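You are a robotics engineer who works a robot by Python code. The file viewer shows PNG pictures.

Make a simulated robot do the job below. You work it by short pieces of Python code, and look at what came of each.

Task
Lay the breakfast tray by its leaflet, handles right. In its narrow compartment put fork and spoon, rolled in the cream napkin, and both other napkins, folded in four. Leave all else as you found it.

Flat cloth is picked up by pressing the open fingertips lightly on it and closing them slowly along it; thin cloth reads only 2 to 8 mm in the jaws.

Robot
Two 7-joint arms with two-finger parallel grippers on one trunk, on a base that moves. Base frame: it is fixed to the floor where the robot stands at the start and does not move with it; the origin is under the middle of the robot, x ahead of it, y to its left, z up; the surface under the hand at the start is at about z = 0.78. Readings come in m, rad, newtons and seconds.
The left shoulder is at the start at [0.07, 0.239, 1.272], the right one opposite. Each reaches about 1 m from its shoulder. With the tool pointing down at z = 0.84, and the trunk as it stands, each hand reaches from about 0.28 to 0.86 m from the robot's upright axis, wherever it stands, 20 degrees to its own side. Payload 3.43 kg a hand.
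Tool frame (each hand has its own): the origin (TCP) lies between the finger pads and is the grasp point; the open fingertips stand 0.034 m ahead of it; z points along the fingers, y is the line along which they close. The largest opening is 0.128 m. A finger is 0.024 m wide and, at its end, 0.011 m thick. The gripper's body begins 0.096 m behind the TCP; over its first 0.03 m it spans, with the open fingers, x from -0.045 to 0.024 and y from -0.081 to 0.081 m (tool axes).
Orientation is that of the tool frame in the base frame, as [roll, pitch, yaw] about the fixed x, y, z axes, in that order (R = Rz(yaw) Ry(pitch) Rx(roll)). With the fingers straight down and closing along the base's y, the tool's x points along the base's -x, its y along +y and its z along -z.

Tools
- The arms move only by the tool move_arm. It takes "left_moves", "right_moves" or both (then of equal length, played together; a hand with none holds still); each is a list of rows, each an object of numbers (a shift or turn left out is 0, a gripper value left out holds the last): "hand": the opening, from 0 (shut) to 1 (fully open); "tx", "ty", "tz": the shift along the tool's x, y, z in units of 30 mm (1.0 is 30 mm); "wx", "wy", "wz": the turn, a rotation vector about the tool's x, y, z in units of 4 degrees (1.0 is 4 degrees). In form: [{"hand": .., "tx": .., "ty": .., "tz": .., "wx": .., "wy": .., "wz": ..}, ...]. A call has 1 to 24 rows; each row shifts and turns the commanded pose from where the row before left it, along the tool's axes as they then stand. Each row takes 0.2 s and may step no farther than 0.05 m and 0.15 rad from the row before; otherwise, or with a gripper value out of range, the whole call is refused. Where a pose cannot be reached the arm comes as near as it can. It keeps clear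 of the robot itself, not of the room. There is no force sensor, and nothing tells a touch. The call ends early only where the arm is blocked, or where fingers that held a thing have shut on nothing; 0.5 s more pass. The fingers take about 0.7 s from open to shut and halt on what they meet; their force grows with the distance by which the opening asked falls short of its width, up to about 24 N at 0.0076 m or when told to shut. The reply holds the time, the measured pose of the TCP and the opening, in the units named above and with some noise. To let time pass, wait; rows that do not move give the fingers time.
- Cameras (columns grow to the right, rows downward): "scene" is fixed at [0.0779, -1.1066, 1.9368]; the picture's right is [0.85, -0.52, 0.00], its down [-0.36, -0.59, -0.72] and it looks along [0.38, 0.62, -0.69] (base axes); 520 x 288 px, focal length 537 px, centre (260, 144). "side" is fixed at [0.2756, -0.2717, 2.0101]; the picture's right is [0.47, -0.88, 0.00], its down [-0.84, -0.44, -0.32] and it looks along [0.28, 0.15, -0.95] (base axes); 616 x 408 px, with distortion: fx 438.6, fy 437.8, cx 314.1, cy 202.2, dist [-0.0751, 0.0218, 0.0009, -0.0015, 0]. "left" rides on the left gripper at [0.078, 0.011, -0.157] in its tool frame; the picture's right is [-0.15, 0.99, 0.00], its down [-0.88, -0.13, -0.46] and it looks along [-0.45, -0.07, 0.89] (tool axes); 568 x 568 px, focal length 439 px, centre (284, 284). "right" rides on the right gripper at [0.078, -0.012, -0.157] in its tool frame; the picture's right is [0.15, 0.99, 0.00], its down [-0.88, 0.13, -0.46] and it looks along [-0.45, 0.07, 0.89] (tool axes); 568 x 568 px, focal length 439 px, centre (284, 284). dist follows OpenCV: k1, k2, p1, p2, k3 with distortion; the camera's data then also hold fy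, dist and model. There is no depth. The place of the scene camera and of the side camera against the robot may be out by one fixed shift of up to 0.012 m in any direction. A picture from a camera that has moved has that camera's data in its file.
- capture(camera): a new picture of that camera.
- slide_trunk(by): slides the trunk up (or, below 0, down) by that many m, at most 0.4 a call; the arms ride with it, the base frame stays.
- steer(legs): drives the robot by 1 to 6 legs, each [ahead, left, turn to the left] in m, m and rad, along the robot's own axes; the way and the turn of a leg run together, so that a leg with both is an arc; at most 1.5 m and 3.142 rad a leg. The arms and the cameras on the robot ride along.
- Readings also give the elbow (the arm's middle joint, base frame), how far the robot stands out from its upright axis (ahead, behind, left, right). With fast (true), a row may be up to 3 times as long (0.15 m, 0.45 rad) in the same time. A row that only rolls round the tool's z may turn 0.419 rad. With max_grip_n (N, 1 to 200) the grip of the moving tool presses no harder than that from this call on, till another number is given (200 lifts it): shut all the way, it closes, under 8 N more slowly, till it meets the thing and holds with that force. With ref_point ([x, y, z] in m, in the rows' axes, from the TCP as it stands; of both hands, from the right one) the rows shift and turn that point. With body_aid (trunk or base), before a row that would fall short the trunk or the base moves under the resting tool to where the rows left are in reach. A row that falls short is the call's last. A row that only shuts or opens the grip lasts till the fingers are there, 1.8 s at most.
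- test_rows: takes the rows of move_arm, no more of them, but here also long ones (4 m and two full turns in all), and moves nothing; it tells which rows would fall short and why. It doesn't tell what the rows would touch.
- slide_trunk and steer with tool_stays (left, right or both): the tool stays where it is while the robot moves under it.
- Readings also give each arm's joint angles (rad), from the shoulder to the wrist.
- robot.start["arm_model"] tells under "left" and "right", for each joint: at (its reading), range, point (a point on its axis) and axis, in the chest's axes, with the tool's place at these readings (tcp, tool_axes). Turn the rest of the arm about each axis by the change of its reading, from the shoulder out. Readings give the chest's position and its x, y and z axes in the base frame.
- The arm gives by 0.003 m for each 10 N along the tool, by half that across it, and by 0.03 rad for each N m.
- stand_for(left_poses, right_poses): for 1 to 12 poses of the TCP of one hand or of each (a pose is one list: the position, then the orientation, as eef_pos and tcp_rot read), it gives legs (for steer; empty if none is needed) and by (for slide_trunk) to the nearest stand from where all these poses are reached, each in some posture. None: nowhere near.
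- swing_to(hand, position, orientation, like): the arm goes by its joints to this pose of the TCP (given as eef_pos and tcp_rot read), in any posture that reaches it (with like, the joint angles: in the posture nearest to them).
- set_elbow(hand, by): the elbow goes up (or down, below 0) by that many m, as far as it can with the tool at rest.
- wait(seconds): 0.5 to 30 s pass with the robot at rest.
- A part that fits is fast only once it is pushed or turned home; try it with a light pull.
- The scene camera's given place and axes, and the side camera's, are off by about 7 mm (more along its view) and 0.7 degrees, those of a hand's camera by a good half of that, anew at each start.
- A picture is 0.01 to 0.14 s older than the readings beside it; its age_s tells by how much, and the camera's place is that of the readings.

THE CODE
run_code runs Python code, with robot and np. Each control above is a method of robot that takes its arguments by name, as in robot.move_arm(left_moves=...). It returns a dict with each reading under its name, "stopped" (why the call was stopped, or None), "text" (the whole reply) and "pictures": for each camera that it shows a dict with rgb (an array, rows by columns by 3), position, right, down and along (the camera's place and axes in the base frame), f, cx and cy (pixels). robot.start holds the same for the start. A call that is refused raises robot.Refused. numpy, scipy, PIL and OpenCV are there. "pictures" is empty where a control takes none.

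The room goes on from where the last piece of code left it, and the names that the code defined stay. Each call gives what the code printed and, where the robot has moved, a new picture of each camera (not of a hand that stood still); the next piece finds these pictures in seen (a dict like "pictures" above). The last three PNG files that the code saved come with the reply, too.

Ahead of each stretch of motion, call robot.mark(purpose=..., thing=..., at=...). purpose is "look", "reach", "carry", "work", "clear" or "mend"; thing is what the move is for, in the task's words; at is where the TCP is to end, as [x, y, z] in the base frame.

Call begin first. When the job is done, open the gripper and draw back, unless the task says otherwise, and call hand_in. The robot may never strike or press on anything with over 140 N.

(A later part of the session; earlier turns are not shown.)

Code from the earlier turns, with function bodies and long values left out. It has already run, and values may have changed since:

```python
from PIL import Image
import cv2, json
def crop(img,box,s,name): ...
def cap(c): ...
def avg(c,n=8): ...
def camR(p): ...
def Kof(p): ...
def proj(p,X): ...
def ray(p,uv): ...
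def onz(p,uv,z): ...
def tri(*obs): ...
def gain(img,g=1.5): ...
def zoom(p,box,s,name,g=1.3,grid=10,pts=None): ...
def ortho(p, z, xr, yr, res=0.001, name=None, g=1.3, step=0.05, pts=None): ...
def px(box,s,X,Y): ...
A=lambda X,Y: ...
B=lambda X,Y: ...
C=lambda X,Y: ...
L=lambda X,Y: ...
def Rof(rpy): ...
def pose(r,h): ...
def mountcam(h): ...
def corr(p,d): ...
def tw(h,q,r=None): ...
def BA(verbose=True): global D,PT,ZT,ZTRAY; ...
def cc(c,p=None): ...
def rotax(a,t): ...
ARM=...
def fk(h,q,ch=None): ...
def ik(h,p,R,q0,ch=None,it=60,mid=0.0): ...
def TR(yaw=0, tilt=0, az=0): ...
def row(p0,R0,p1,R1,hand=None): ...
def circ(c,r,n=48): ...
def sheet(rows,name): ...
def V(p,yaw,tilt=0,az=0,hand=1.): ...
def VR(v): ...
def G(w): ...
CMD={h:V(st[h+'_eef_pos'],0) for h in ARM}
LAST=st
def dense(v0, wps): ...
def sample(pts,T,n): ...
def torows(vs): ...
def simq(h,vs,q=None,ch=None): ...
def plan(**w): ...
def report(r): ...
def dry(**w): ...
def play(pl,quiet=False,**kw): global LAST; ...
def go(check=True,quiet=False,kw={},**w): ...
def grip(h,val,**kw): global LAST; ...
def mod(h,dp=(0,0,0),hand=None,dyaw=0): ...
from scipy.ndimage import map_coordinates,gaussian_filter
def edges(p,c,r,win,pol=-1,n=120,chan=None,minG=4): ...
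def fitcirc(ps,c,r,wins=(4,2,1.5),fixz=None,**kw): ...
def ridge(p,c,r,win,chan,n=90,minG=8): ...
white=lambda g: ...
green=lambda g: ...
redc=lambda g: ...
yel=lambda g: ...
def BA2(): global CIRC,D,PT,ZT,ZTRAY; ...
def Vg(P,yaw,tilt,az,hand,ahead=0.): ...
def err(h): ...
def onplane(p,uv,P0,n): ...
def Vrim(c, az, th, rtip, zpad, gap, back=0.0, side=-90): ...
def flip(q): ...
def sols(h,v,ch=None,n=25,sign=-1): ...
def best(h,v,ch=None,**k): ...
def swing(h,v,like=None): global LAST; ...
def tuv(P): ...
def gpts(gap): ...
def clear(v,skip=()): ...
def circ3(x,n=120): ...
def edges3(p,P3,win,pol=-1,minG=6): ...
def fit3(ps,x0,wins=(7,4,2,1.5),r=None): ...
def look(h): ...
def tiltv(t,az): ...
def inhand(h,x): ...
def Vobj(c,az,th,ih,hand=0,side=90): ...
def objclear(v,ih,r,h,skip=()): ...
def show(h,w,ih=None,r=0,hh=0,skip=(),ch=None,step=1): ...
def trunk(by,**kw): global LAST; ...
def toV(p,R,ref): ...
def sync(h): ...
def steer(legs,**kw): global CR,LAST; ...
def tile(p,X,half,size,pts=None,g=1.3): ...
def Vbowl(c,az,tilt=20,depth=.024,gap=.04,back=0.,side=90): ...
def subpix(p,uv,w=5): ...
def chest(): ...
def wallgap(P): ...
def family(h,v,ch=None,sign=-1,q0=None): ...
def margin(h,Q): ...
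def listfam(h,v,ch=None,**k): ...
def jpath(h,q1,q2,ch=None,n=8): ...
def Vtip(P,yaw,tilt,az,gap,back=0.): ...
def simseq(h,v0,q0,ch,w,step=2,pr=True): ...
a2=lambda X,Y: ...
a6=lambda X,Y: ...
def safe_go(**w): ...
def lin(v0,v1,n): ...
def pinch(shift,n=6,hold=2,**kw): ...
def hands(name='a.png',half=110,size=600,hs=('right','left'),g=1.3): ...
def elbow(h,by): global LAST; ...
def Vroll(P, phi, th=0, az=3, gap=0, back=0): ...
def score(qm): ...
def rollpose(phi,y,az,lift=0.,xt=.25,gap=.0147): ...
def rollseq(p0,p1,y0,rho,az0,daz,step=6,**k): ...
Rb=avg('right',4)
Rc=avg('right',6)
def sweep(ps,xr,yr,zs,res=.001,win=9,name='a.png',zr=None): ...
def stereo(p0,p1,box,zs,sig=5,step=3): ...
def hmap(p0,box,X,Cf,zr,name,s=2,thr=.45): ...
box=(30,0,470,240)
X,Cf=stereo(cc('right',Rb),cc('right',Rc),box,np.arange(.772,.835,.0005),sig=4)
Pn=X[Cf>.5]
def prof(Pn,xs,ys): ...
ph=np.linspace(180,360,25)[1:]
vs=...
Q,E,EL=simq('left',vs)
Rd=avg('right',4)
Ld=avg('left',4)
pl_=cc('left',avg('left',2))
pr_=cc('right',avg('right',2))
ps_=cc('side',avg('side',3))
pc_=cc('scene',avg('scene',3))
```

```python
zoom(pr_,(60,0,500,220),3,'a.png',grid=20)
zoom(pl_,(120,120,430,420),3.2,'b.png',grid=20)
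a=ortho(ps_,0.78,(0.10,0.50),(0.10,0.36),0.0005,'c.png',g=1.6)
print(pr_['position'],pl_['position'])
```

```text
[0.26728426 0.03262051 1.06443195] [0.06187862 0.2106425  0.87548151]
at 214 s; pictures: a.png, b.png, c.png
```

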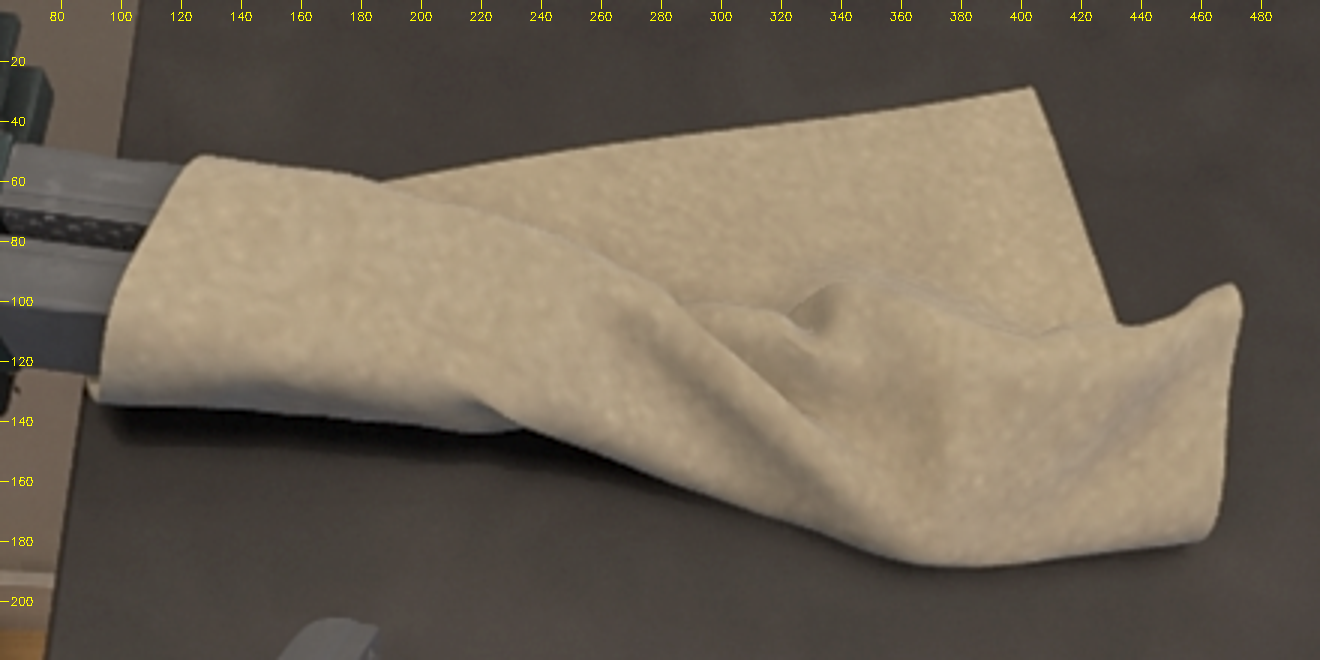

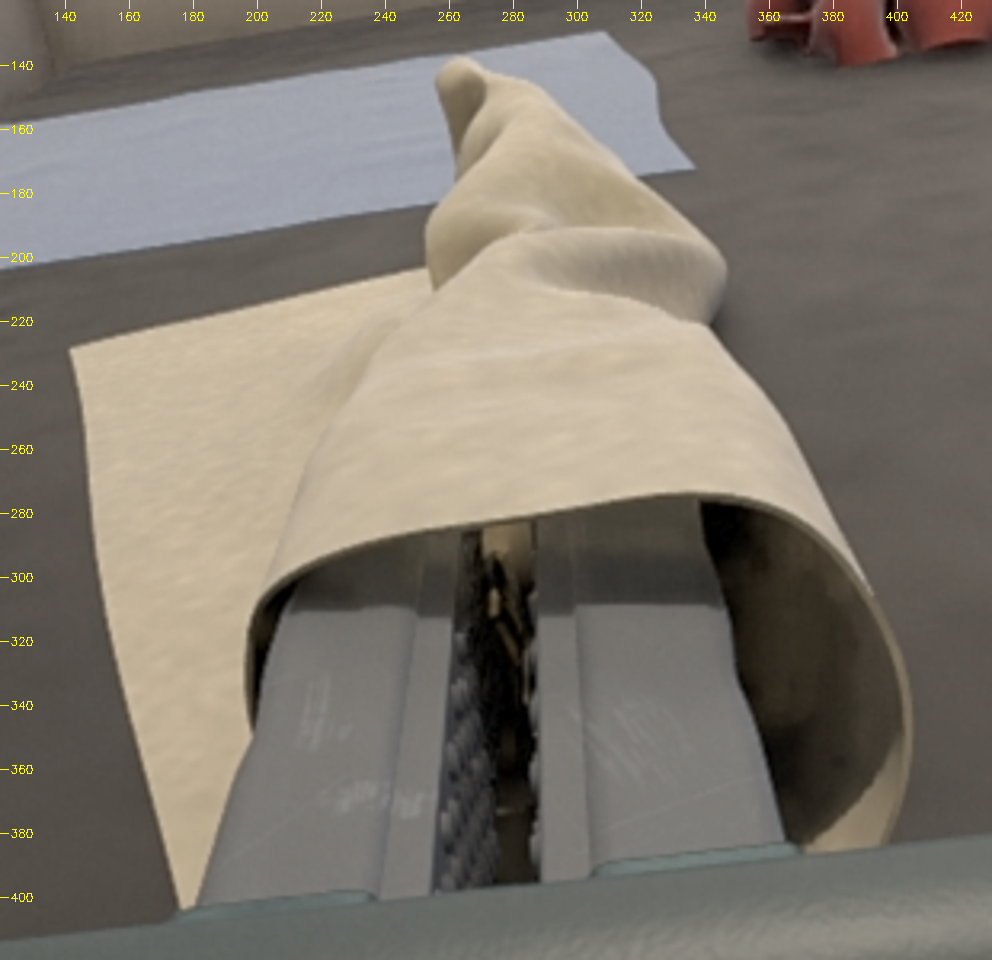

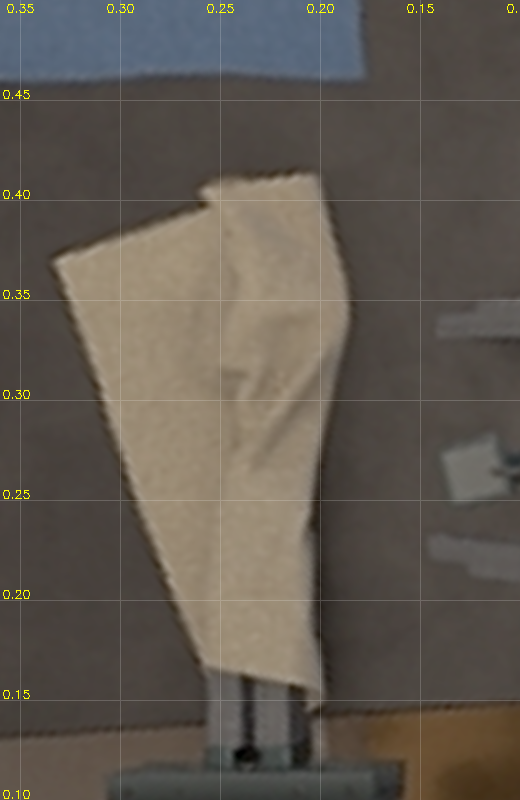

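```python
print('corner',onz(pr_,(403.5,28.5),.7795),onz(pl_,(141.5,228),.7795),tri((pr_,(403.5,28.5)),(pl_,(141.5,228))))
print('peak',tri((pr_,(470,94)),(pl_,(263,137))))
print('bump',tri((pr_,(335,96)),(pl_,(256,188))))
for uv in [(190,60),(250,49),(320,41),(431,107)]: print(uv,onz(pr_,uv,.7795).round(4))
for uv in [(463,179),(380,188),(300,165),(235,143),(95,133)]: print(uv,onz(pr_,uv,.785).round(4))
print(ARM['right'].keys() if isinstance(ARM['right'],dict) else type(ARM['right']))
```

```text
corner [0.37074601 0.33480238 0.7795    ] [0.3813455  0.33574571 0.7795    ] (array([0.36946149, 0.33107318, 0.78305218]), [array([ 0., -0.]), array([0., 0.])])
peak (array([0.39700677, 0.23459037, 0.83111466]), [array([-0.5,  1.5]), array([-1.1, -0.8])])
bump (array([0.31161859, 0.2353815 , 0.81393179]), [array([ 0.5, -2.2]), array([2.1, 1.3])])
(190, 60) [0.2051 0.2749 0.7795]
(250, 49) [0.2488 0.2927 0.7795]
(320, 41) [0.3027 0.31   0.7795]
(431, 107) [0.3938 0.2636 0.7795]
(463, 179) [0.4156 0.2011 0.785 ]
(380, 188) [0.3531 0.1854 0.785 ]
(300, 165) [0.2943 0.1955 0.785 ]
(235, 143) [0.2467 0.2063 0.785 ]
(95, 133) [0.1508 0.2    0.785 ]
dict_keys(['at', 'rng', 'pt', 'ax', 'tcp', 'R'])
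at 214 s; pictures: none, as the robot has not moved
```

```python
ch0=chest(); print(ARM['right']['rng'].T)
for dz in (0,-.08,-.15):
  for db in [(0,0),(0.05,0.0),(0.0,0.05),(.08,.05)]:
    ch=ch0+[db[0],db[1],dz]
    for yaw in (200,):
      for tilt in (0,15,30):
        v=Vtip((.356,.315,.7795),yaw,tilt,20,.03)
        b=best('right',v,ch)
        print(dz,db,yaw,tilt,b)
```

```text
[[-1.15192 -0.40143 -2.56563  0.03491 -2.86234 -2.00713 -3.00197]
 [ 2.96706  2.56563  2.56563  2.51327  2.86234  2.00713  3.00197]]
0 (0, 0) 200 0 None
0 (0, 0) 200 15 None
0 (0, 0) 200 30 None
0 (0.05, 0.0) 200 0 None
0 (0.05, 0.0) 200 15 None
0 (0.05, 0.0) 200 30 None
0 (0.0, 0.05) 200 0 None
0 (0.0, 0.05) 200 15 None
0 (0.0, 0.05) 200 30 None
0 (0.08, 0.05) 200 0 None
0 (0.08, 0.05) 200 15 None
0 (0.08, 0.05) 200 30 None
-0.08 (0, 0) 200 0 None
-0.08 (0, 0) 200 15 None
-0.08 (0, 0) 200 30 None
-0.08 (0.05, 0.0) 200 0 None
-0.08 (0.05, 0.0) 200 15 None
-0.08 (0.05, 0.0) 200 30 None
-0.08 (0.0, 0.05) 200 0 None
-0.08 (0.0, 0.05) 200 15 None
-0.08 (0.0, 0.05) 200 30 None
-0.08 (0.08, 0.05) 200 0 None
-0.08 (0.08, 0.05) 200 15 None
-0.08 (0.08, 0.05) 200 30 None
-0.15 (0, 0) 200 0 None
-0.15 (0, 0) 200 15 None
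-0.15 (0, 0) 200 30 None
-0.15 (0.05, 0.0) 200 0 None
-0.15 (0.05, 0.0) 200 15 None
-0.15 (0.05, 0.0) 200 30 None
-0.15 (0.0, 0.05) 200 0 None
-0.15 (0.0, 0.05) 200 15 None
-0.15 (0.0, 0.05) 200 30 None
-0.15 (0.08, 0.05) 200 0 None
-0.15 (0.08, 0.05) 200 15 None
-0.15 (0.08, 0.05) 200 30 None
at 214 s; pictures: none, as the robot has not moved
```

```python
robot.mark(purpose='work',thing='cream napkin roll with fork and spoon',at=[.216,.23,.802])
w1=Vroll((.25,.230,.802),380,0,.5)
safe_go(left=[(w1,.08,0)])
robot.mark(purpose='clear',thing='cream napkin roll with fork and spoon',at=[.171,.23,.803])
w2=Vroll((.25,.230,.803),380,0,.5,gap=.015)
w3=Vroll((.205,.230,.803),380,0,.5,gap=.015)
pl={'left':np.vstack([CMD['left'],w2,w2,w2,lin(w2,w3,4)[1:]])}
play(pl,max_grip_n=200)
pl_=cc('left',avg('left',2)); pr2_=cc('right',avg('right',2)); ps_=cc('side',avg('side',3))
sheet([[gain(pl_['rgb'],1.2),gain(pr2_['rgb'],1.2)]],'a.png')
a=ortho(ps_,0.78,(0.08,0.48),(0.10,0.36),0.0005,'c.png',g=1.6)
```

```text
ik 0.0001 wall 0.11
left [0.216  0.2298 0.8019] err mm [-0.   0.1 -0.1] deg [ 0.2  0.1 -0.2] gap 0.0059 q [-0.28  0.78 -0.77  1.49  1.28  1.01  2.94] elb [-0.194, 0.35, 1.068]
right [0.2794 0.0795 0.8955] err mm [-0.6 -0.5  0.5] deg [0.1 0.1 0.1] gap 0.0899 q [ 1.19  0.02 -1.96  1.52 -2.15  0.46  0.26] elb [0.2689, -0.389, 1.211]
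t 215.9 chest [-0.1917, -0.1713, 1.3825] stopped None
left [0.1713 0.2299 0.8026] err mm [ 0.3  0.2 -0.4] deg [-0.2 -0.2 -0.3] gap 0.0147 q [-0.36  0.79 -0.78  1.51  1.25  1.08  2.96] elb [-0.218, 0.354, 1.078]
right [0.2796 0.0795 0.8954] err mm [-0.4 -0.5  0.4] deg [0.1 0.1 0.1] gap 0.0899 q [ 1.19  0.02 -1.96  1.52 -2.15  0.46  0.26] elb [0.2689, -0.389, 1.211]
t 218.4 chest [-0.1918, -0.1713, 1.3825] stopped None
at 218 s; pictures: scene, left, side, a.png, c.png
```

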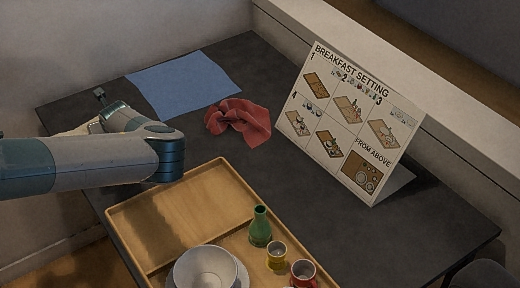

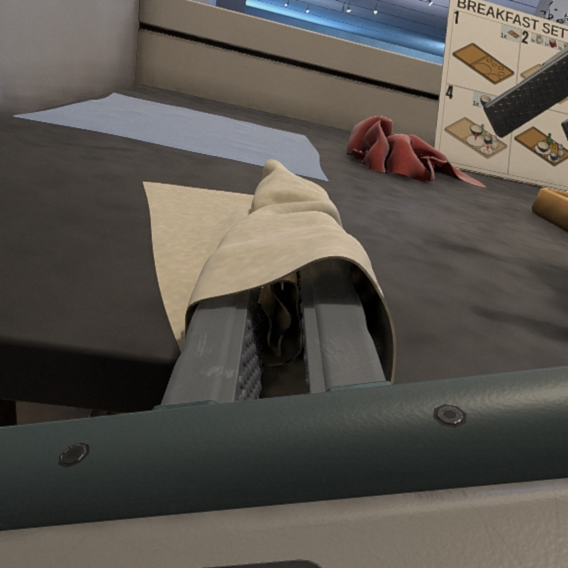

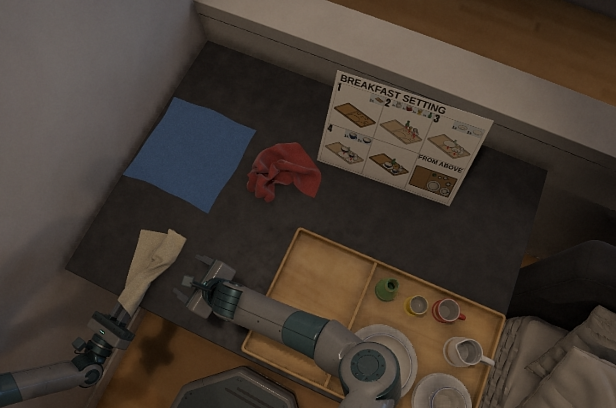

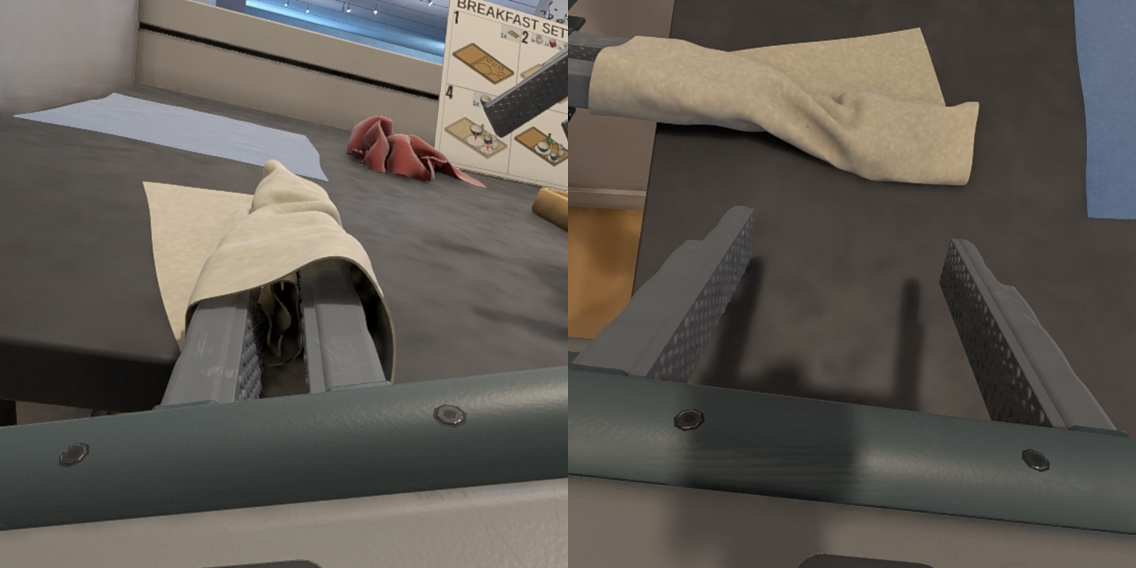

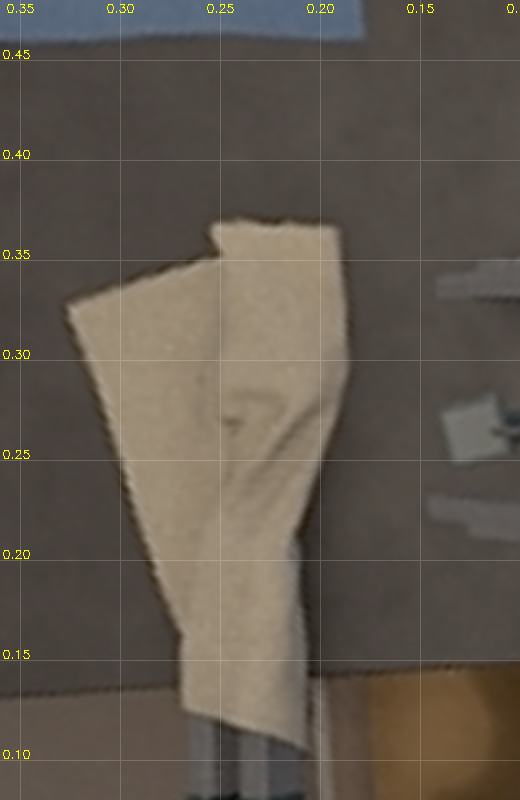

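```python
ch0=chest()
for dz in (0,-.1):
  ch=ch0+[0,0,dz]
  for tilt in (0,15,30,45,55):
    ok=None
    for y in np.arange(0.0,0.3,.025):
        v=Vtip((.33,y,.785),180,tilt,90,.05)
        s=sols('right',v,ch,n=6)
        if len(s): ok=(round(y,3),s[np.argmax(s[:,1])].round(2))
        else: break
    print(dz,tilt,ok)
```

```text
0 0 (np.float64(0.05), array([ 0.94, -0.31, -1.55,  0.85,  0.97, -1.35, -1.91]))
0 15 (np.float64(0.125), array([ 0.74, -0.38, -1.11,  0.79,  0.65, -1.25, -2.14]))
0 30 (np.float64(0.175), array([ 1.11, -0.38, -2.1 ,  0.76,  1.79, -0.54, -2.08]))
0 45 (np.float64(0.0), array([ 1.34, -0.04, -2.55,  1.31, -1.86, -0.21,  1.76]))
0 55 (np.float64(0.125), array([ 1.01, -0.08, -2.05,  0.97,  2.84, -0.23,  2.98]))
-0.1 0 (np.float64(0.075), array([ 1.15, -0.32, -1.64,  1.01,  1.2 , -1.41, -1.77]))
-0.1 15 (np.float64(0.15), array([ 0.96, -0.35, -1.32,  0.97,  0.92, -1.34, -1.91]))
-0.1 30 (np.float64(0.225), array([ 1.05, -0.38, -1.57,  0.86,  1.25, -0.9 , -1.94]))
-0.1 45 (np.float64(0.25), array([ 0.87, -0.33, -1.35,  0.88,  1.18, -0.76, -2.16]))
-0.1 55 None
at 218 s; pictures: none, as the robot has not moved
```

```python
qL=np.array(LAST['left_joint angles']); qR=np.array(LAST['right_joint angles'])
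ch=chest()
wA=Vroll((.262,.035,.804),370,0,0,gap=0)
print('left slide'); v,q,e,wg=simseq('left',CMD['left'],qL,ch,[(wA,.12,0)],step=3)
wB=Vroll((.15,.035,.806),370,0,0,gap=.01)
wC=Vroll((.13,.035,.806),0,0,0,gap=.09)
wD=Vroll((.25,.035,.795),0,0,0,gap=.09)
wE=Vroll((.25,.06,.803),450,0,0,gap=0)
print('left withdraw, reset, insert'); v,q,e,wg=simseq('left',wA,q,ch,[(wB,.12,0),(wC,.2,0),(wD,.12,0)],step=12)
print('roll'); v,q,e,wg=simseq('left',wD,q,ch,[(wE,.12,0)],step=9)
for tilt in(0,10):
    r1=Vtip((.315,.035,.86),180,tilt,90,.07); r2=Vtip((.315,.035,.784),180,tilt,90,.07)
    print('right',tilt); simseq('right',CMD['right'],qR,ch,[(r1,.15,.02),(r2,.1,0)],step=5)
```

```text
left slide
[0.17 0.23 0.8 ] [-0.36  0.79 -0.77  1.52  1.26  1.07  2.94] 0.0 elb [-0.22  0.36  1.08] wall 0.1
[0.19 0.16 0.8 ] [-0.33  0.69 -0.77  1.57  1.27  1.01  2.74] 0.0 elb [-0.22  0.32  1.05] wall 0.14
[0.21 0.1  0.8 ] [-0.29  0.58 -0.78  1.58  1.28  0.96  2.56] 0.0 elb [-0.21  0.28  1.02] wall 0.18
[0.23 0.04 0.8 ] [-0.25  0.46 -0.79  1.57  1.28  0.92  2.39] 0.0 elb [-0.2   0.24  0.99] wall 0.23
left withdraw, reset, insert
[0.23 0.04 0.8 ] [-0.25  0.46 -0.79  1.57  1.28  0.92  2.39] 0.0 elb [-0.2   0.24  0.99] wall 0.23
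[0.11 0.04 0.81] [-0.51  0.43 -0.7   1.63  1.04  0.97  1.43] 0.0 elb [-0.3   0.23  1.02] wall 0.23
[0.11 0.04 0.81] [-0.64  0.23 -0.38  1.63  0.66  0.76 -0.07] 0.0 elb [-0.35  0.15  1.03] wall 0.3
[0.1  0.04 0.81] [-0.71 -0.04 -0.05  1.63  0.02  0.66 -1.32] 0.0 elb [-0.38  0.05  1.04] wall 0.4
[0.1  0.04 0.81] [-0.68 -0.31  0.29  1.63 -0.63  0.77 -2.57] 0.0 elb [-0.36 -0.05  1.04] wall 0.51
[0.22 0.04 0.8 ] [-0.45 -0.29  0.3   1.54 -0.72  0.63 -2.66] 0.0 elb [-0.28 -0.05  1.  ] wall 0.5
roll
[0.22 0.04 0.8 ] [-0.45 -0.29  0.3   1.54 -0.72  0.63 -2.66] 0.0 elb [-0.28 -0.05  1.  ] wall 0.5
[0.22 0.04 0.8 ] [-0.48 -0.15  0.11  1.55 -0.33  0.53 -1.87] 0.0 elb [-0.29  0.01  0.99] wall 0.45
[0.22 0.04 0.8 ] [-0.49 -0.   -0.07  1.55  0.12  0.51 -1.14] 0.0 elb [-0.3   0.07  0.99] wall 0.39
[0.22 0.05 0.8 ] [-0.46  0.15 -0.25  1.56  0.55  0.57 -0.4 ] 0.0 elb [-0.29  0.12  0.99] wall 0.33
[0.22 0.05 0.8 ] [-0.41  0.29 -0.45  1.56  0.9   0.69  0.44] 0.0 elb [-0.27  0.18  0.99] wall 0.28
[0.22 0.05 0.8 ] [-0.35  0.41 -0.63  1.57  1.12  0.82  1.39] 0.0 elb [-0.24  0.22  1.  ] wall 0.24
[0.22 0.06 0.8 ] [-0.28  0.48 -0.77  1.57  1.25  0.93  2.4 ] 0.0 elb [-0.21  0.25  1.  ] wall 0.21
[0.22 0.06 0.8 ] [-0.53  0.5  -0.49  1.78  1.55  0.72  2.98] 0.135 elb [-0.3   0.26  1.04] wall 0.2
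[0.22 0.06 0.8 ] [-0.41 -0.36  0.46  1.58  2.17 -0.71  2.27] 0.0 elb [-0.26 -0.07  1.  ] wall 0.53
right 0
[0.28 0.08 0.9 ] [ 1.19  0.01 -1.97  1.51 -2.14  0.45  0.25] 0.0 elb [ 0.27 -0.38  1.21] wall 0.88
[0.29 0.06 0.89] [ 1.21 -0.05 -1.87  1.44 -1.95  0.82  0.71] 0.0 elb [ 0.27 -0.36  1.22] wall 0.85
[0.31 0.04 0.89] [ 1.22 -0.16 -1.84  1.28 -1.85  1.14  1.24] 0.0 elb [ 0.26 -0.31  1.23] wall 0.8
[0.32 0.04 0.84] [ 1.14 -0.26 -1.89  1.04 -1.85  1.2   1.42] 0.0 elb [ 0.24 -0.27  1.2 ] wall 0.76
[0.32 0.04 0.82] [ 1.11 -0.28 -1.9   0.98 -1.86  1.18  1.4 ] 0.0 elb [ 0.23 -0.26  1.19] wall 0.75
right 10
[0.28 0.08 0.9 ] [ 1.19  0.01 -1.97  1.51 -2.14  0.45  0.25] 0.0 elb [ 0.27 -0.38  1.21] wall 0.88
[0.3  0.06 0.89] [ 1.18 -0.01 -1.85  1.46 -1.98  0.79  0.74] 0.0 elb [ 0.27 -0.37  1.21] wall 0.86
[0.31 0.04 0.89] [ 1.18 -0.08 -1.79  1.36 -1.92  1.07  1.31] 0.0 elb [ 0.26 -0.34  1.21] wall 0.84
[0.32 0.03 0.82] [ 1.07 -0.14 -1.82  1.15 -1.94  1.05  1.41] 0.0 elb [ 0.24 -0.32  1.18] wall 0.81
at 218 s; pictures: none, as the robot has not moved
```

```python
print(LAST['t'],CMD)
robot.mark(purpose='mend',thing='cream napkin roll with fork and spoon',at=[.228,.035,.804])
grip('left',0,max_grip_n=15)
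wA0=Vroll((.215,.215,.805),378,0,.5,gap=0)
wA=Vroll((.262,.035,.804),370,0,0,gap=0)
r1=Vtip((.315,.030,.875),180,8,90,.08)
_,q,em,wg=simseq('left',CMD['left'],LAST['left_joint angles'],chest(),[(wA0,.08,.01),(wA,.11,0)],pr=False); print(em,wg); assert em<.003 and wg>.094
go(left=[(wA0,.08,.01),(wA,.11,0)],right=[(r1,.15,0)])
pl_=cc('left',avg('left',2)); pr_=cc('right',avg('right',2)); ps_=cc('side',avg('side',3))
sheet([[gain(pl_['rgb'],1.2),gain(pr_['rgb'],1.2)]],'a.png')
a=ortho(ps_,0.78,(0.08,0.48),(-0.08,0.32),0.0005,'c.png',g=1.6)
```

```text
218.4 {'left': array([1.71001295e-01, 2.29703298e-01, 8.03000000e-01, 2.00500000e+02,
       8.99965731e+01, 7.85388195e-01, 1.17187500e-01]), 'right': array([2.80000000e-01, 8.00000000e-02, 8.95000000e-01, 2.68000000e+02,
       1.46577886e+00, 4.19744147e+01, 7.00000000e-01])}
gap 0.0027 None
2.7393437715744764e-05 0.10421124877821492
left [0.2278 0.035  0.8037] err mm [-0.2  0.  -0.3] deg [-0.1  0.1 -0.2] gap 0.0027 q [-0.25  0.47 -0.81  1.57  1.29  0.94  2.39] elb [-0.202, 0.237, 0.996]
right [0.3147 0.025  0.9094] err mm [-0.3 -0.3  0.7] deg [ 0.1 -0.2 -0.1] gap 0.0808 q [ 1.22 -0.11 -1.78  1.36 -1.88  1.19  1.54] elb [0.27, -0.334, 1.232]
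t 222.9 chest [-0.1916, -0.1719, 1.3827] stopped None
at 223 s; pictures: scene, right, left, side, a.png, c.png
```

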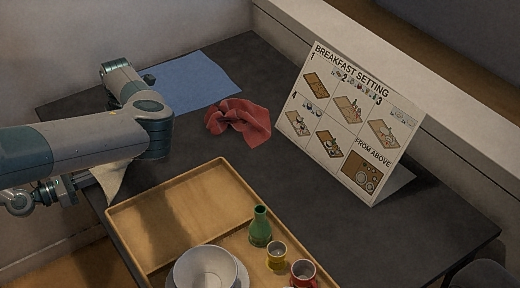

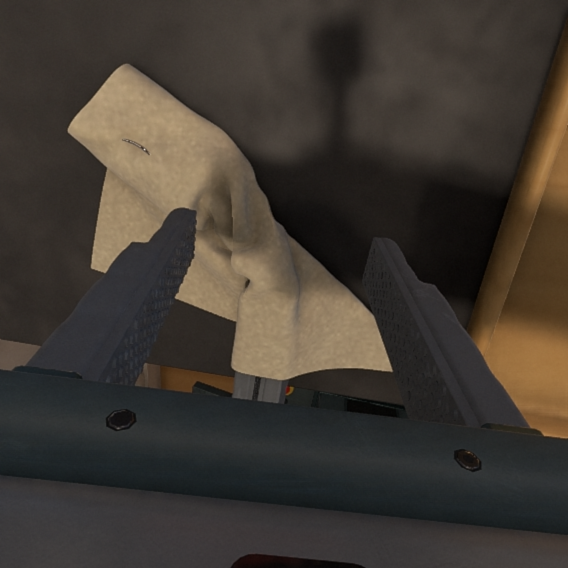

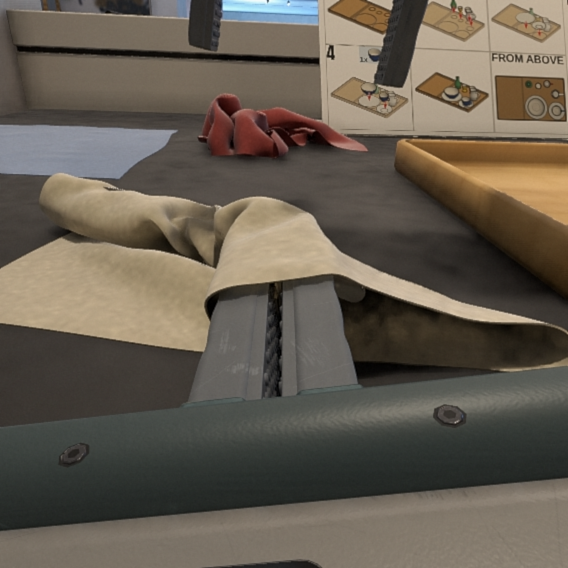

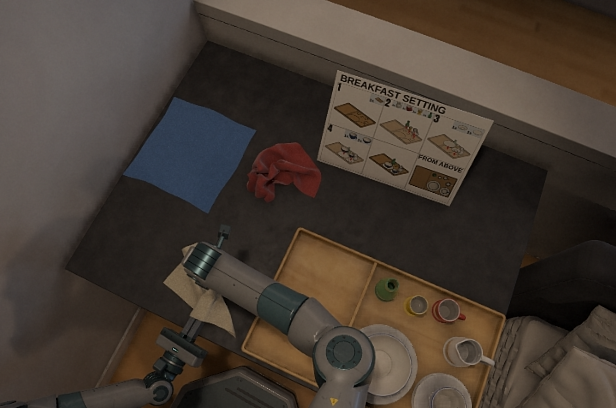

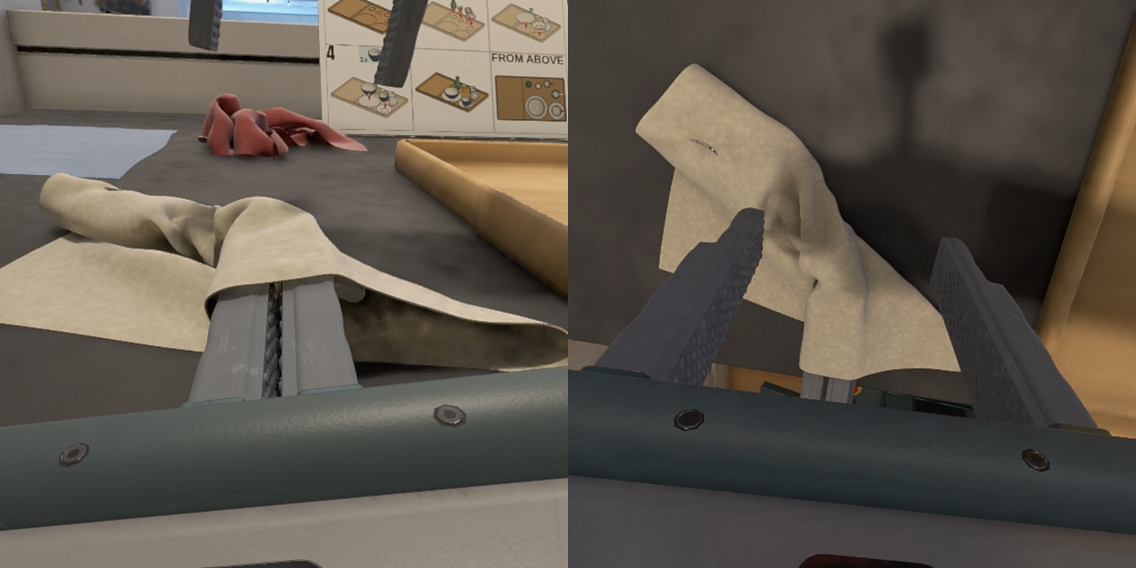

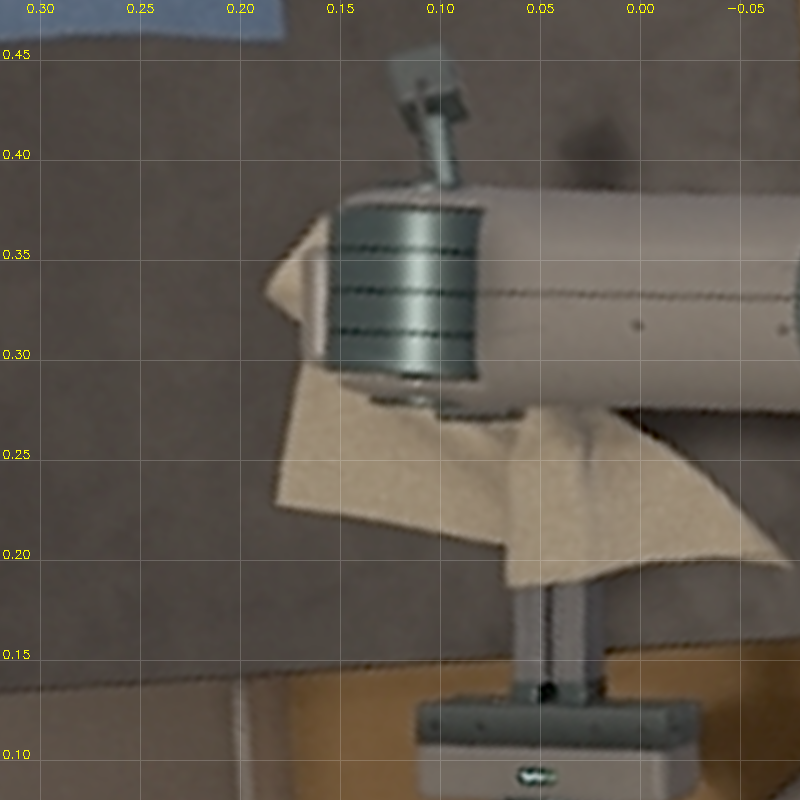

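```python
zoom(pr_,(50,40,420,420),2.8,'a.png',grid=20,g=1.6)
zoom(pl_,(0,150,568,420),2.6,'b.png',grid=20,g=1.4)
pc_=cc('scene',avg('scene',3))
a=ortho(pr_,0.79,(0.14,0.44),(-0.10,0.24),0.0004,'c.png',g=1.6)
print(pr_['position'],pl_['position'])
```

```text
[0.39340081 0.01396108 1.06648874] [0.07465993 0.0365341  0.87890415]
at 223 s; pictures: a.png, b.png, c.png
```

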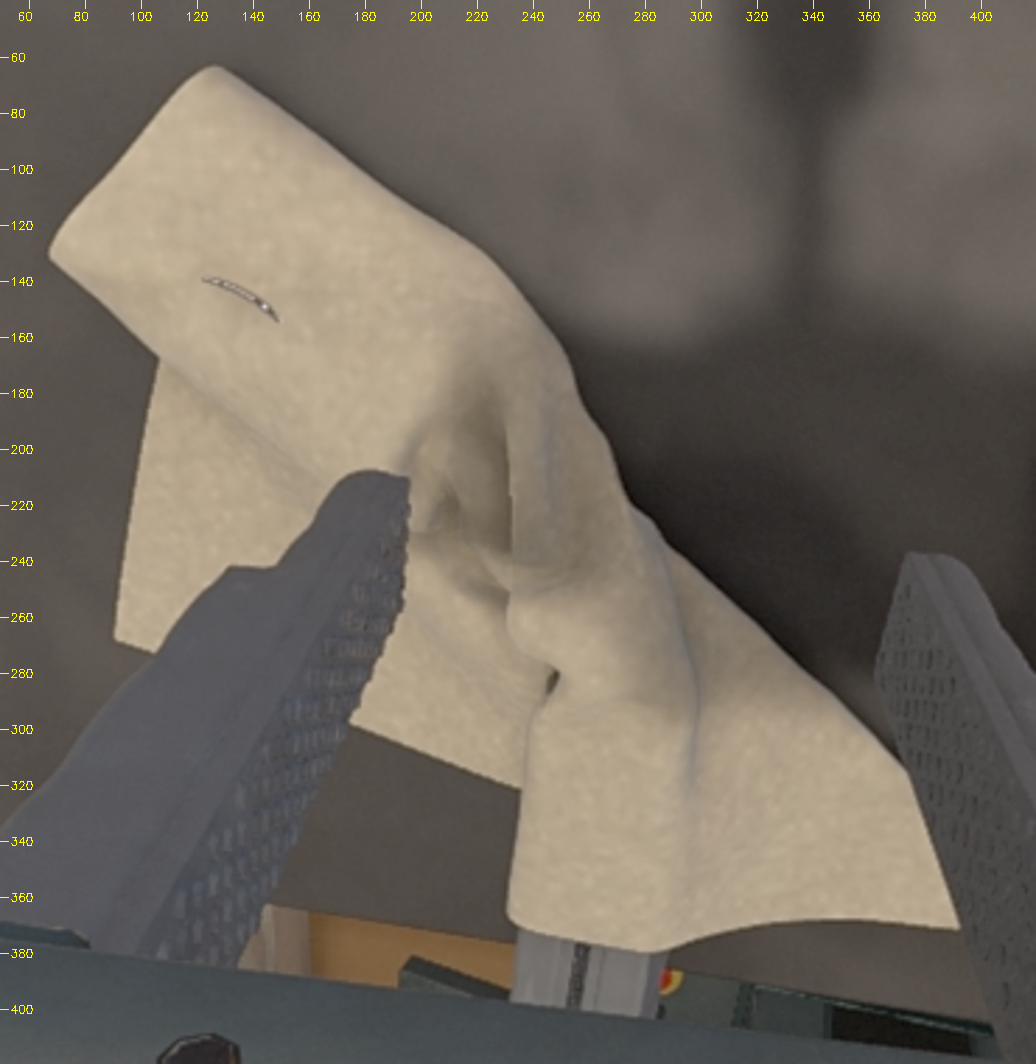

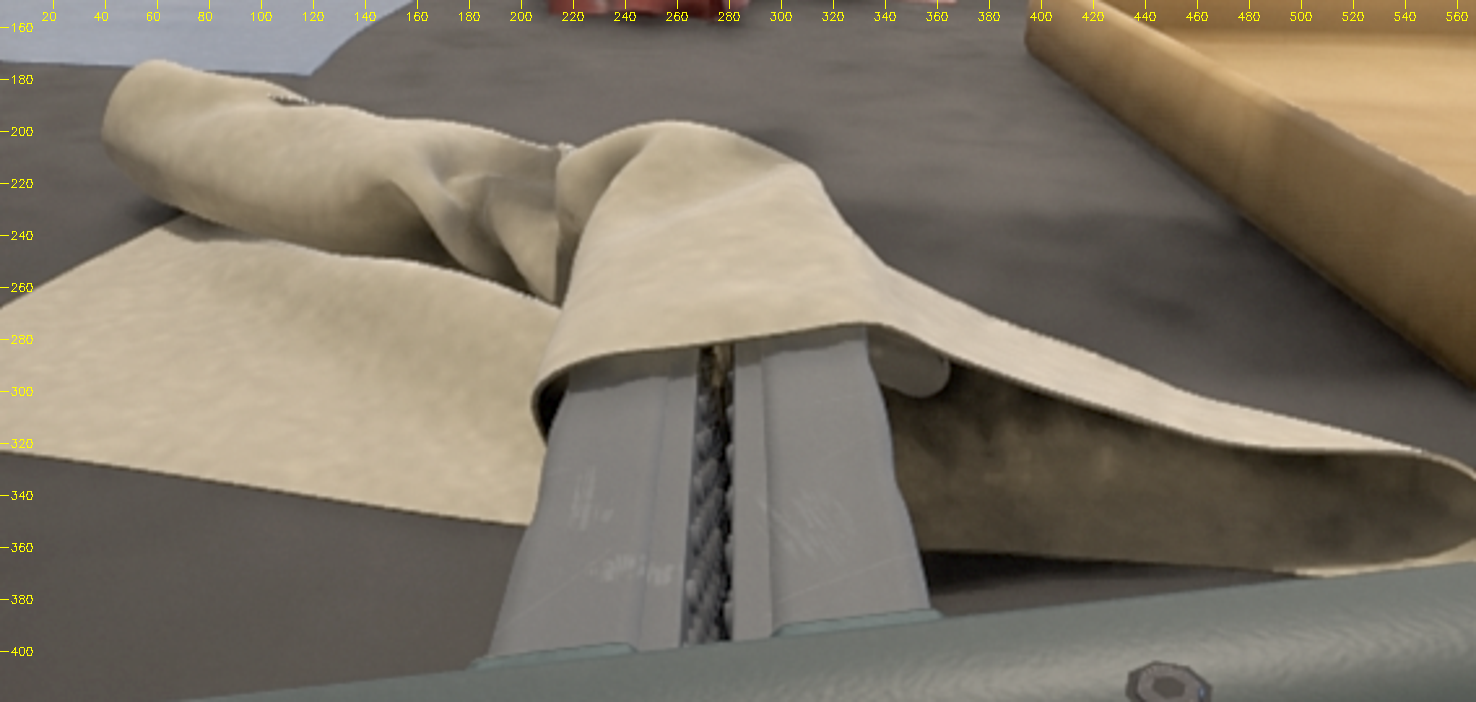

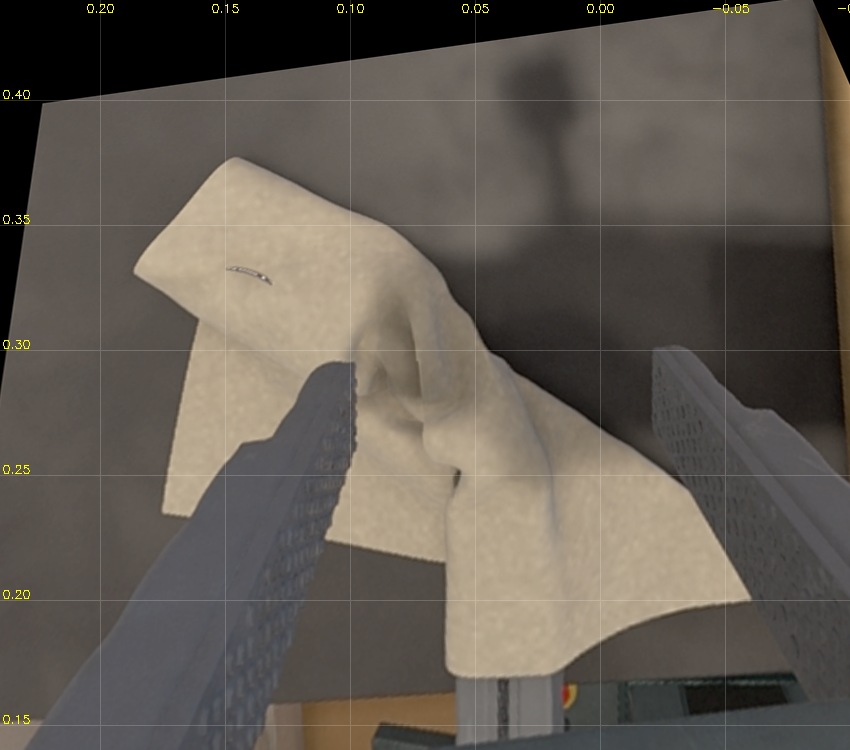

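```python
X,e=tri((pr_,(136,145)),(pl_,(112,188))); print('rim',X,e)
for uv in [(362,292),(345,290),(335,285)]:
    for z in (.785,.79,.80,.81): 
        P=onz(pl_,uv,z); print(uv,z,P.round(4),np.linalg.norm(P-X).round(3))
print('far left tip',tri((pr_,(68,130)),(pl_,(45,185))))
print('bump',tri((pr_,(245,265)),(pl_,(255,197))))
pl4=cc('left',avg('left',5))
zoom(pl4,(250,240,420,340),7,'a.png',grid=10,g=1.8)
zoom(pl4,(20,160,340,290),4.2,'b.png',grid=20,g=1.2)
zoom(pc_,(60,120,190,230),8,'c.png',grid=10,g=1.5)
```

```text
rim [0.334228   0.13374369 0.80736319] [array([-2.3,  0.3]), array([2.3, 1. ])]
(362, 292) 0.785 [ 0.2553 -0.0045  0.785 ] 0.161
(362, 292) 0.79 [ 0.2457 -0.0023  0.79  ] 0.163
(362, 292) 0.8 [0.2264 0.0021 0.8   ] 0.17
(362, 292) 0.81 [0.2072 0.0064 0.81  ] 0.18
(345, 290) 0.785 [0.2567 0.0033 0.785 ] 0.153
(345, 290) 0.79 [0.247 0.005 0.79 ] 0.156
(345, 290) 0.8 [0.2276 0.0086 0.8   ] 0.165
(345, 290) 0.81 [0.2082 0.0121 0.81  ] 0.175
(335, 285) 0.785 [0.2615 0.0074 0.785 ] 0.147
(335, 285) 0.79 [0.2516 0.009  0.79  ] 0.151
(335, 285) 0.8 [0.2317 0.0121 0.8   ] 0.159
(335, 285) 0.81 [0.2118 0.0152 0.81  ] 0.17
far left tip (array([0.33589618, 0.17521379, 0.80757732]), [array([-0.2,  0. ]), array([0.2, 0.1])])
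bump (array([0.27817813, 0.05092181, 0.82228922]), [array([6.4, 0.8]), array([-8.3, -1.7])])
at 223 s; pictures: a.png, b.png, c.png
```

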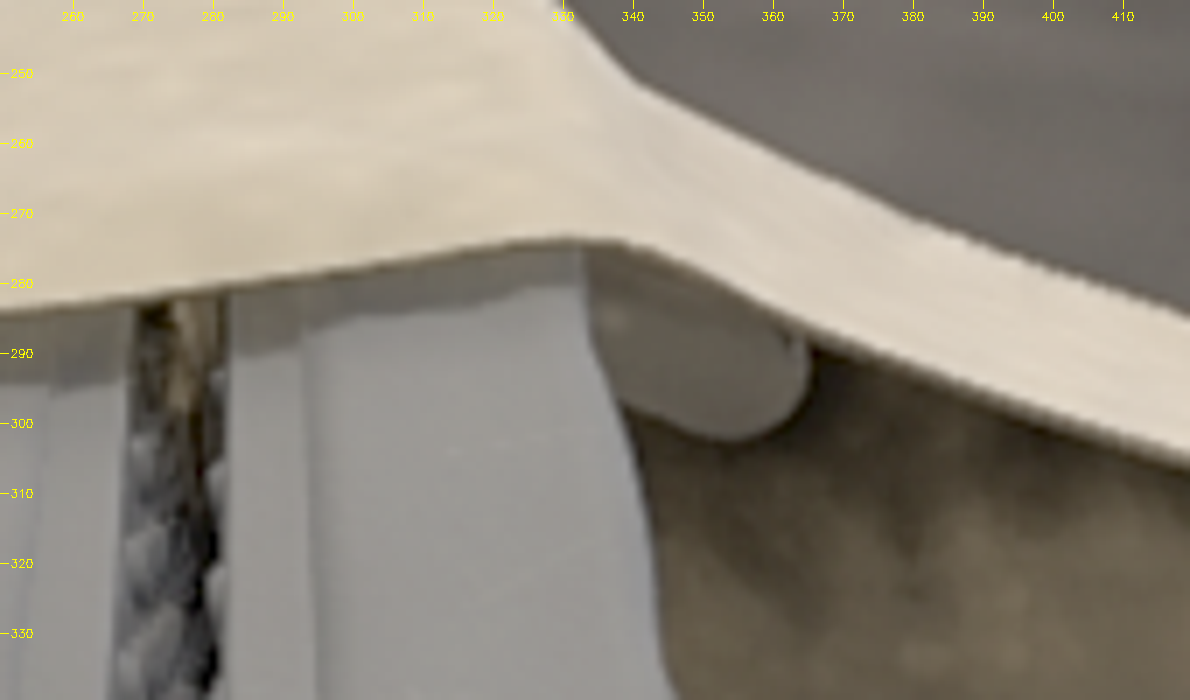

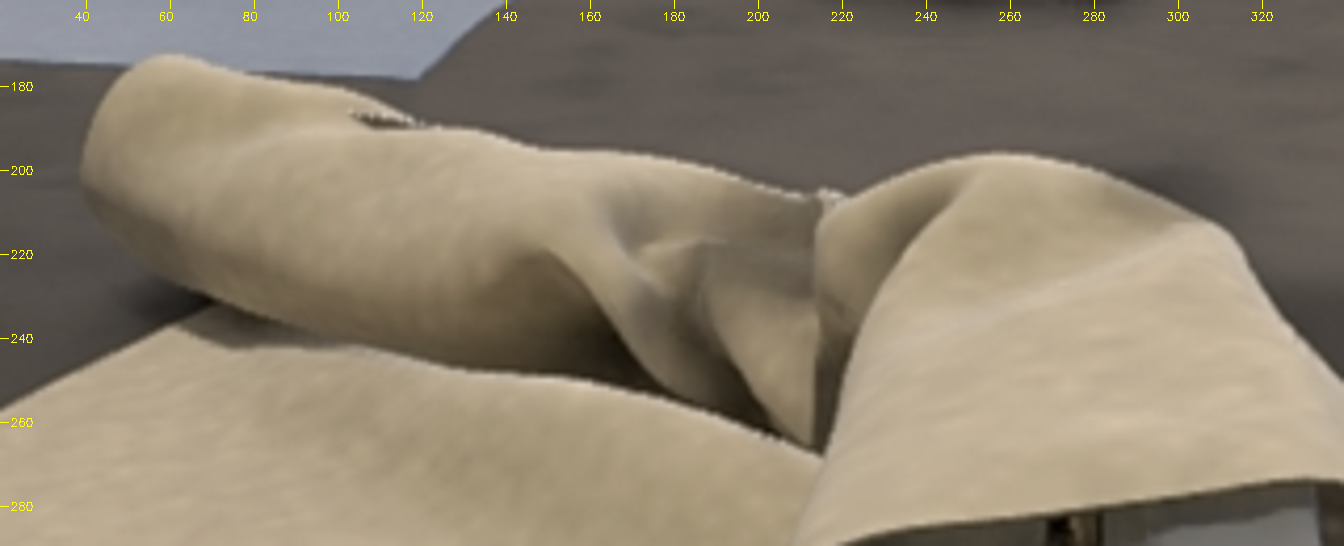

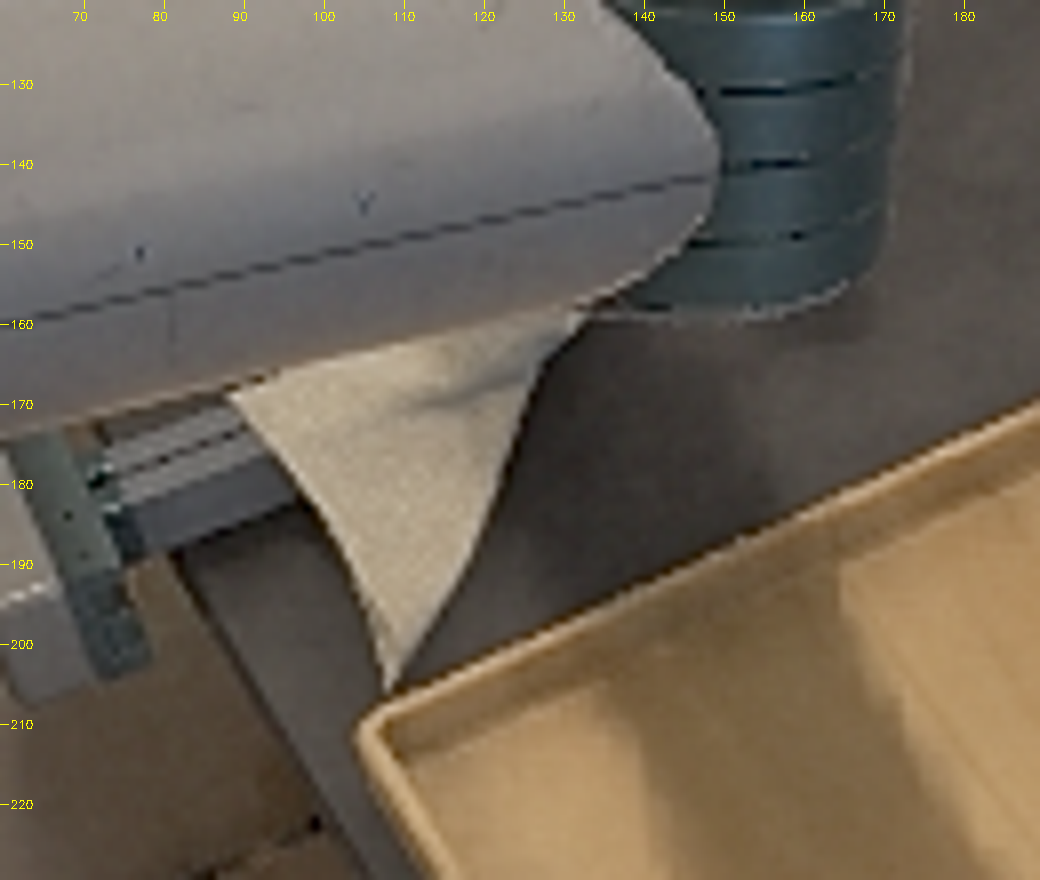

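```python
for uv in [(338,297),(346,300.5),(355,302.5),(365,291)]: print(onz(pl4,uv,.786).round(4))
def RT(P,az,gap,tilt=15): return Vtip(P,180+az,tilt,az,gap)
R0=RT((.302,.084,.85),60,.08); R1=RT((.302,.084,.7835),60,.08)
R2=RT((.308,.084,.825),45,0); R3=RT((.322,.080,.87),0,0); R4_=RT((.322,.01,.797),0,0)
simseq('right',CMD['right'],LAST['right_joint angles'],chest(),[(R0,.15,.02),(R1,.1,0),(R2,.1,0),(R3,.1,0),(R4_,.1,0)],step=3)
dry(right=[(R0,.15,.02),(R1,.1,0),(R2,.1,0),(R3,.1,0),(R4_,.1,0)])
```

```text
[0.2477 0.0077 0.786 ]
[0.2447 0.0045 0.786 ]
[2.431e-01 7.000e-04 7.860e-01]
[ 0.2545 -0.0056  0.786 ]
[0.32 0.03 0.91] [ 1.22 -0.11 -1.78  1.34 -1.87  1.19  1.52] 0.0 elb [ 0.27 -0.33  1.23] wall 0.82
[0.31 0.05 0.9 ] [ 1.23 -0.15 -1.85  1.34 -1.92  1.11  1.17] 0.0 elb [ 0.27 -0.32  1.23] wall 0.81
[0.3  0.07 0.89] [ 1.24 -0.19 -1.92  1.33 -1.98  1.02  0.84] 0.0 elb [ 0.26 -0.3   1.24] wall 0.79
[0.3  0.08 0.84] [ 1.18 -0.23 -2.    1.23 -2.02  0.93  0.65] 0.0 elb [ 0.25 -0.28  1.21] wall 0.77
[0.3  0.08 0.84] [ 1.16 -0.24 -1.99  1.22 -2.06  0.96  0.79] 0.0 elb [ 0.24 -0.28  1.21] wall 0.77
[0.3  0.08 0.86] [ 1.19 -0.25 -1.95  1.26 -2.09  1.07  1.05] 0.0 elb [ 0.25 -0.27  1.22] wall 0.76
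[0.31 0.08 0.88] [ 1.19 -0.28 -1.9   1.25 -2.11  1.19  1.33] 0.0 elb [ 0.25 -0.26  1.22] wall 0.75
[0.31 0.08 0.9 ] [ 1.19 -0.31 -1.86  1.22 -2.13  1.3   1.61] 0.0 elb [ 0.24 -0.25  1.23] wall 0.74
[0.31 0.05 0.87] [ 1.16 -0.26 -1.88  1.26 -2.18  1.3   1.71] 0.0 elb [ 0.24 -0.27  1.21] wall 0.76
[0.31 0.01 0.83] [ 1.11 -0.18 -1.93  1.3  -2.24  1.24  1.73] 0.0 elb [ 0.24 -0.3   1.19] wall 0.79
right rows 27 ik err 0.0001 qend [ 1.11 -0.18 -1.93  1.3  -2.24  1.24  1.73] elbow [ 0.24 -0.3   1.19] elb y -0.33 -0.24 z 1.19
every row is in reach
at 223 s; pictures: scene, side
```

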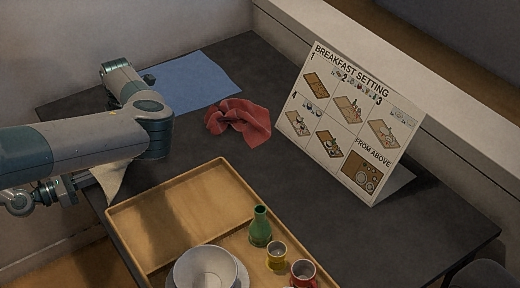

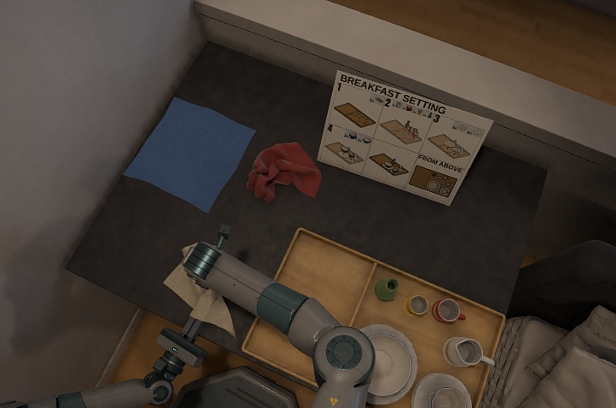

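```python
robot.mark(purpose='mend',thing='cream napkin roll with fork and spoon',at=[.292,.077,.819])
R0=RT((.299,.085,.84),60,.085)
go(right=[(R0,.15,0)])
pr1=cc('right',avg('right',3)); pl_=cc('left',avg('left',2))
sheet([[gain(pl_['rgb'],1.2),gain(pr1['rgb'],1.4)]],'a.png')
a=ortho(pr1,0.795,(0.16,0.42),(-0.08,0.22),0.0003,'c.png',g=1.6,pts=[(.25,0),(.325,.135),(.299,.085),(.299-.0425*.866,.085+.0425*.5),(.299+.0425*.866,.085-.0425*.5)])
```

```text
left [0.2277 0.0352 0.8037] err mm [-0.3  0.2 -0.3] deg [-0.1  0.1 -0.1] gap 0.0027 q [-0.25  0.47 -0.81  1.57  1.29  0.94  2.39] elb [-0.202, 0.237, 0.997]
right [0.2948 0.0766 0.8736] err mm [ 0.2 -0.8  0.8] deg [-0.1 -0.   0.2] gap 0.084 q [ 1.24 -0.22 -1.98  1.33 -2.01  0.98  0.7 ] elb [0.26, -0.288, 1.238]
t 225.0 chest [-0.1918, -0.1714, 1.3829] stopped None
at 226 s; pictures: scene, right, side, a.png, c.png
```

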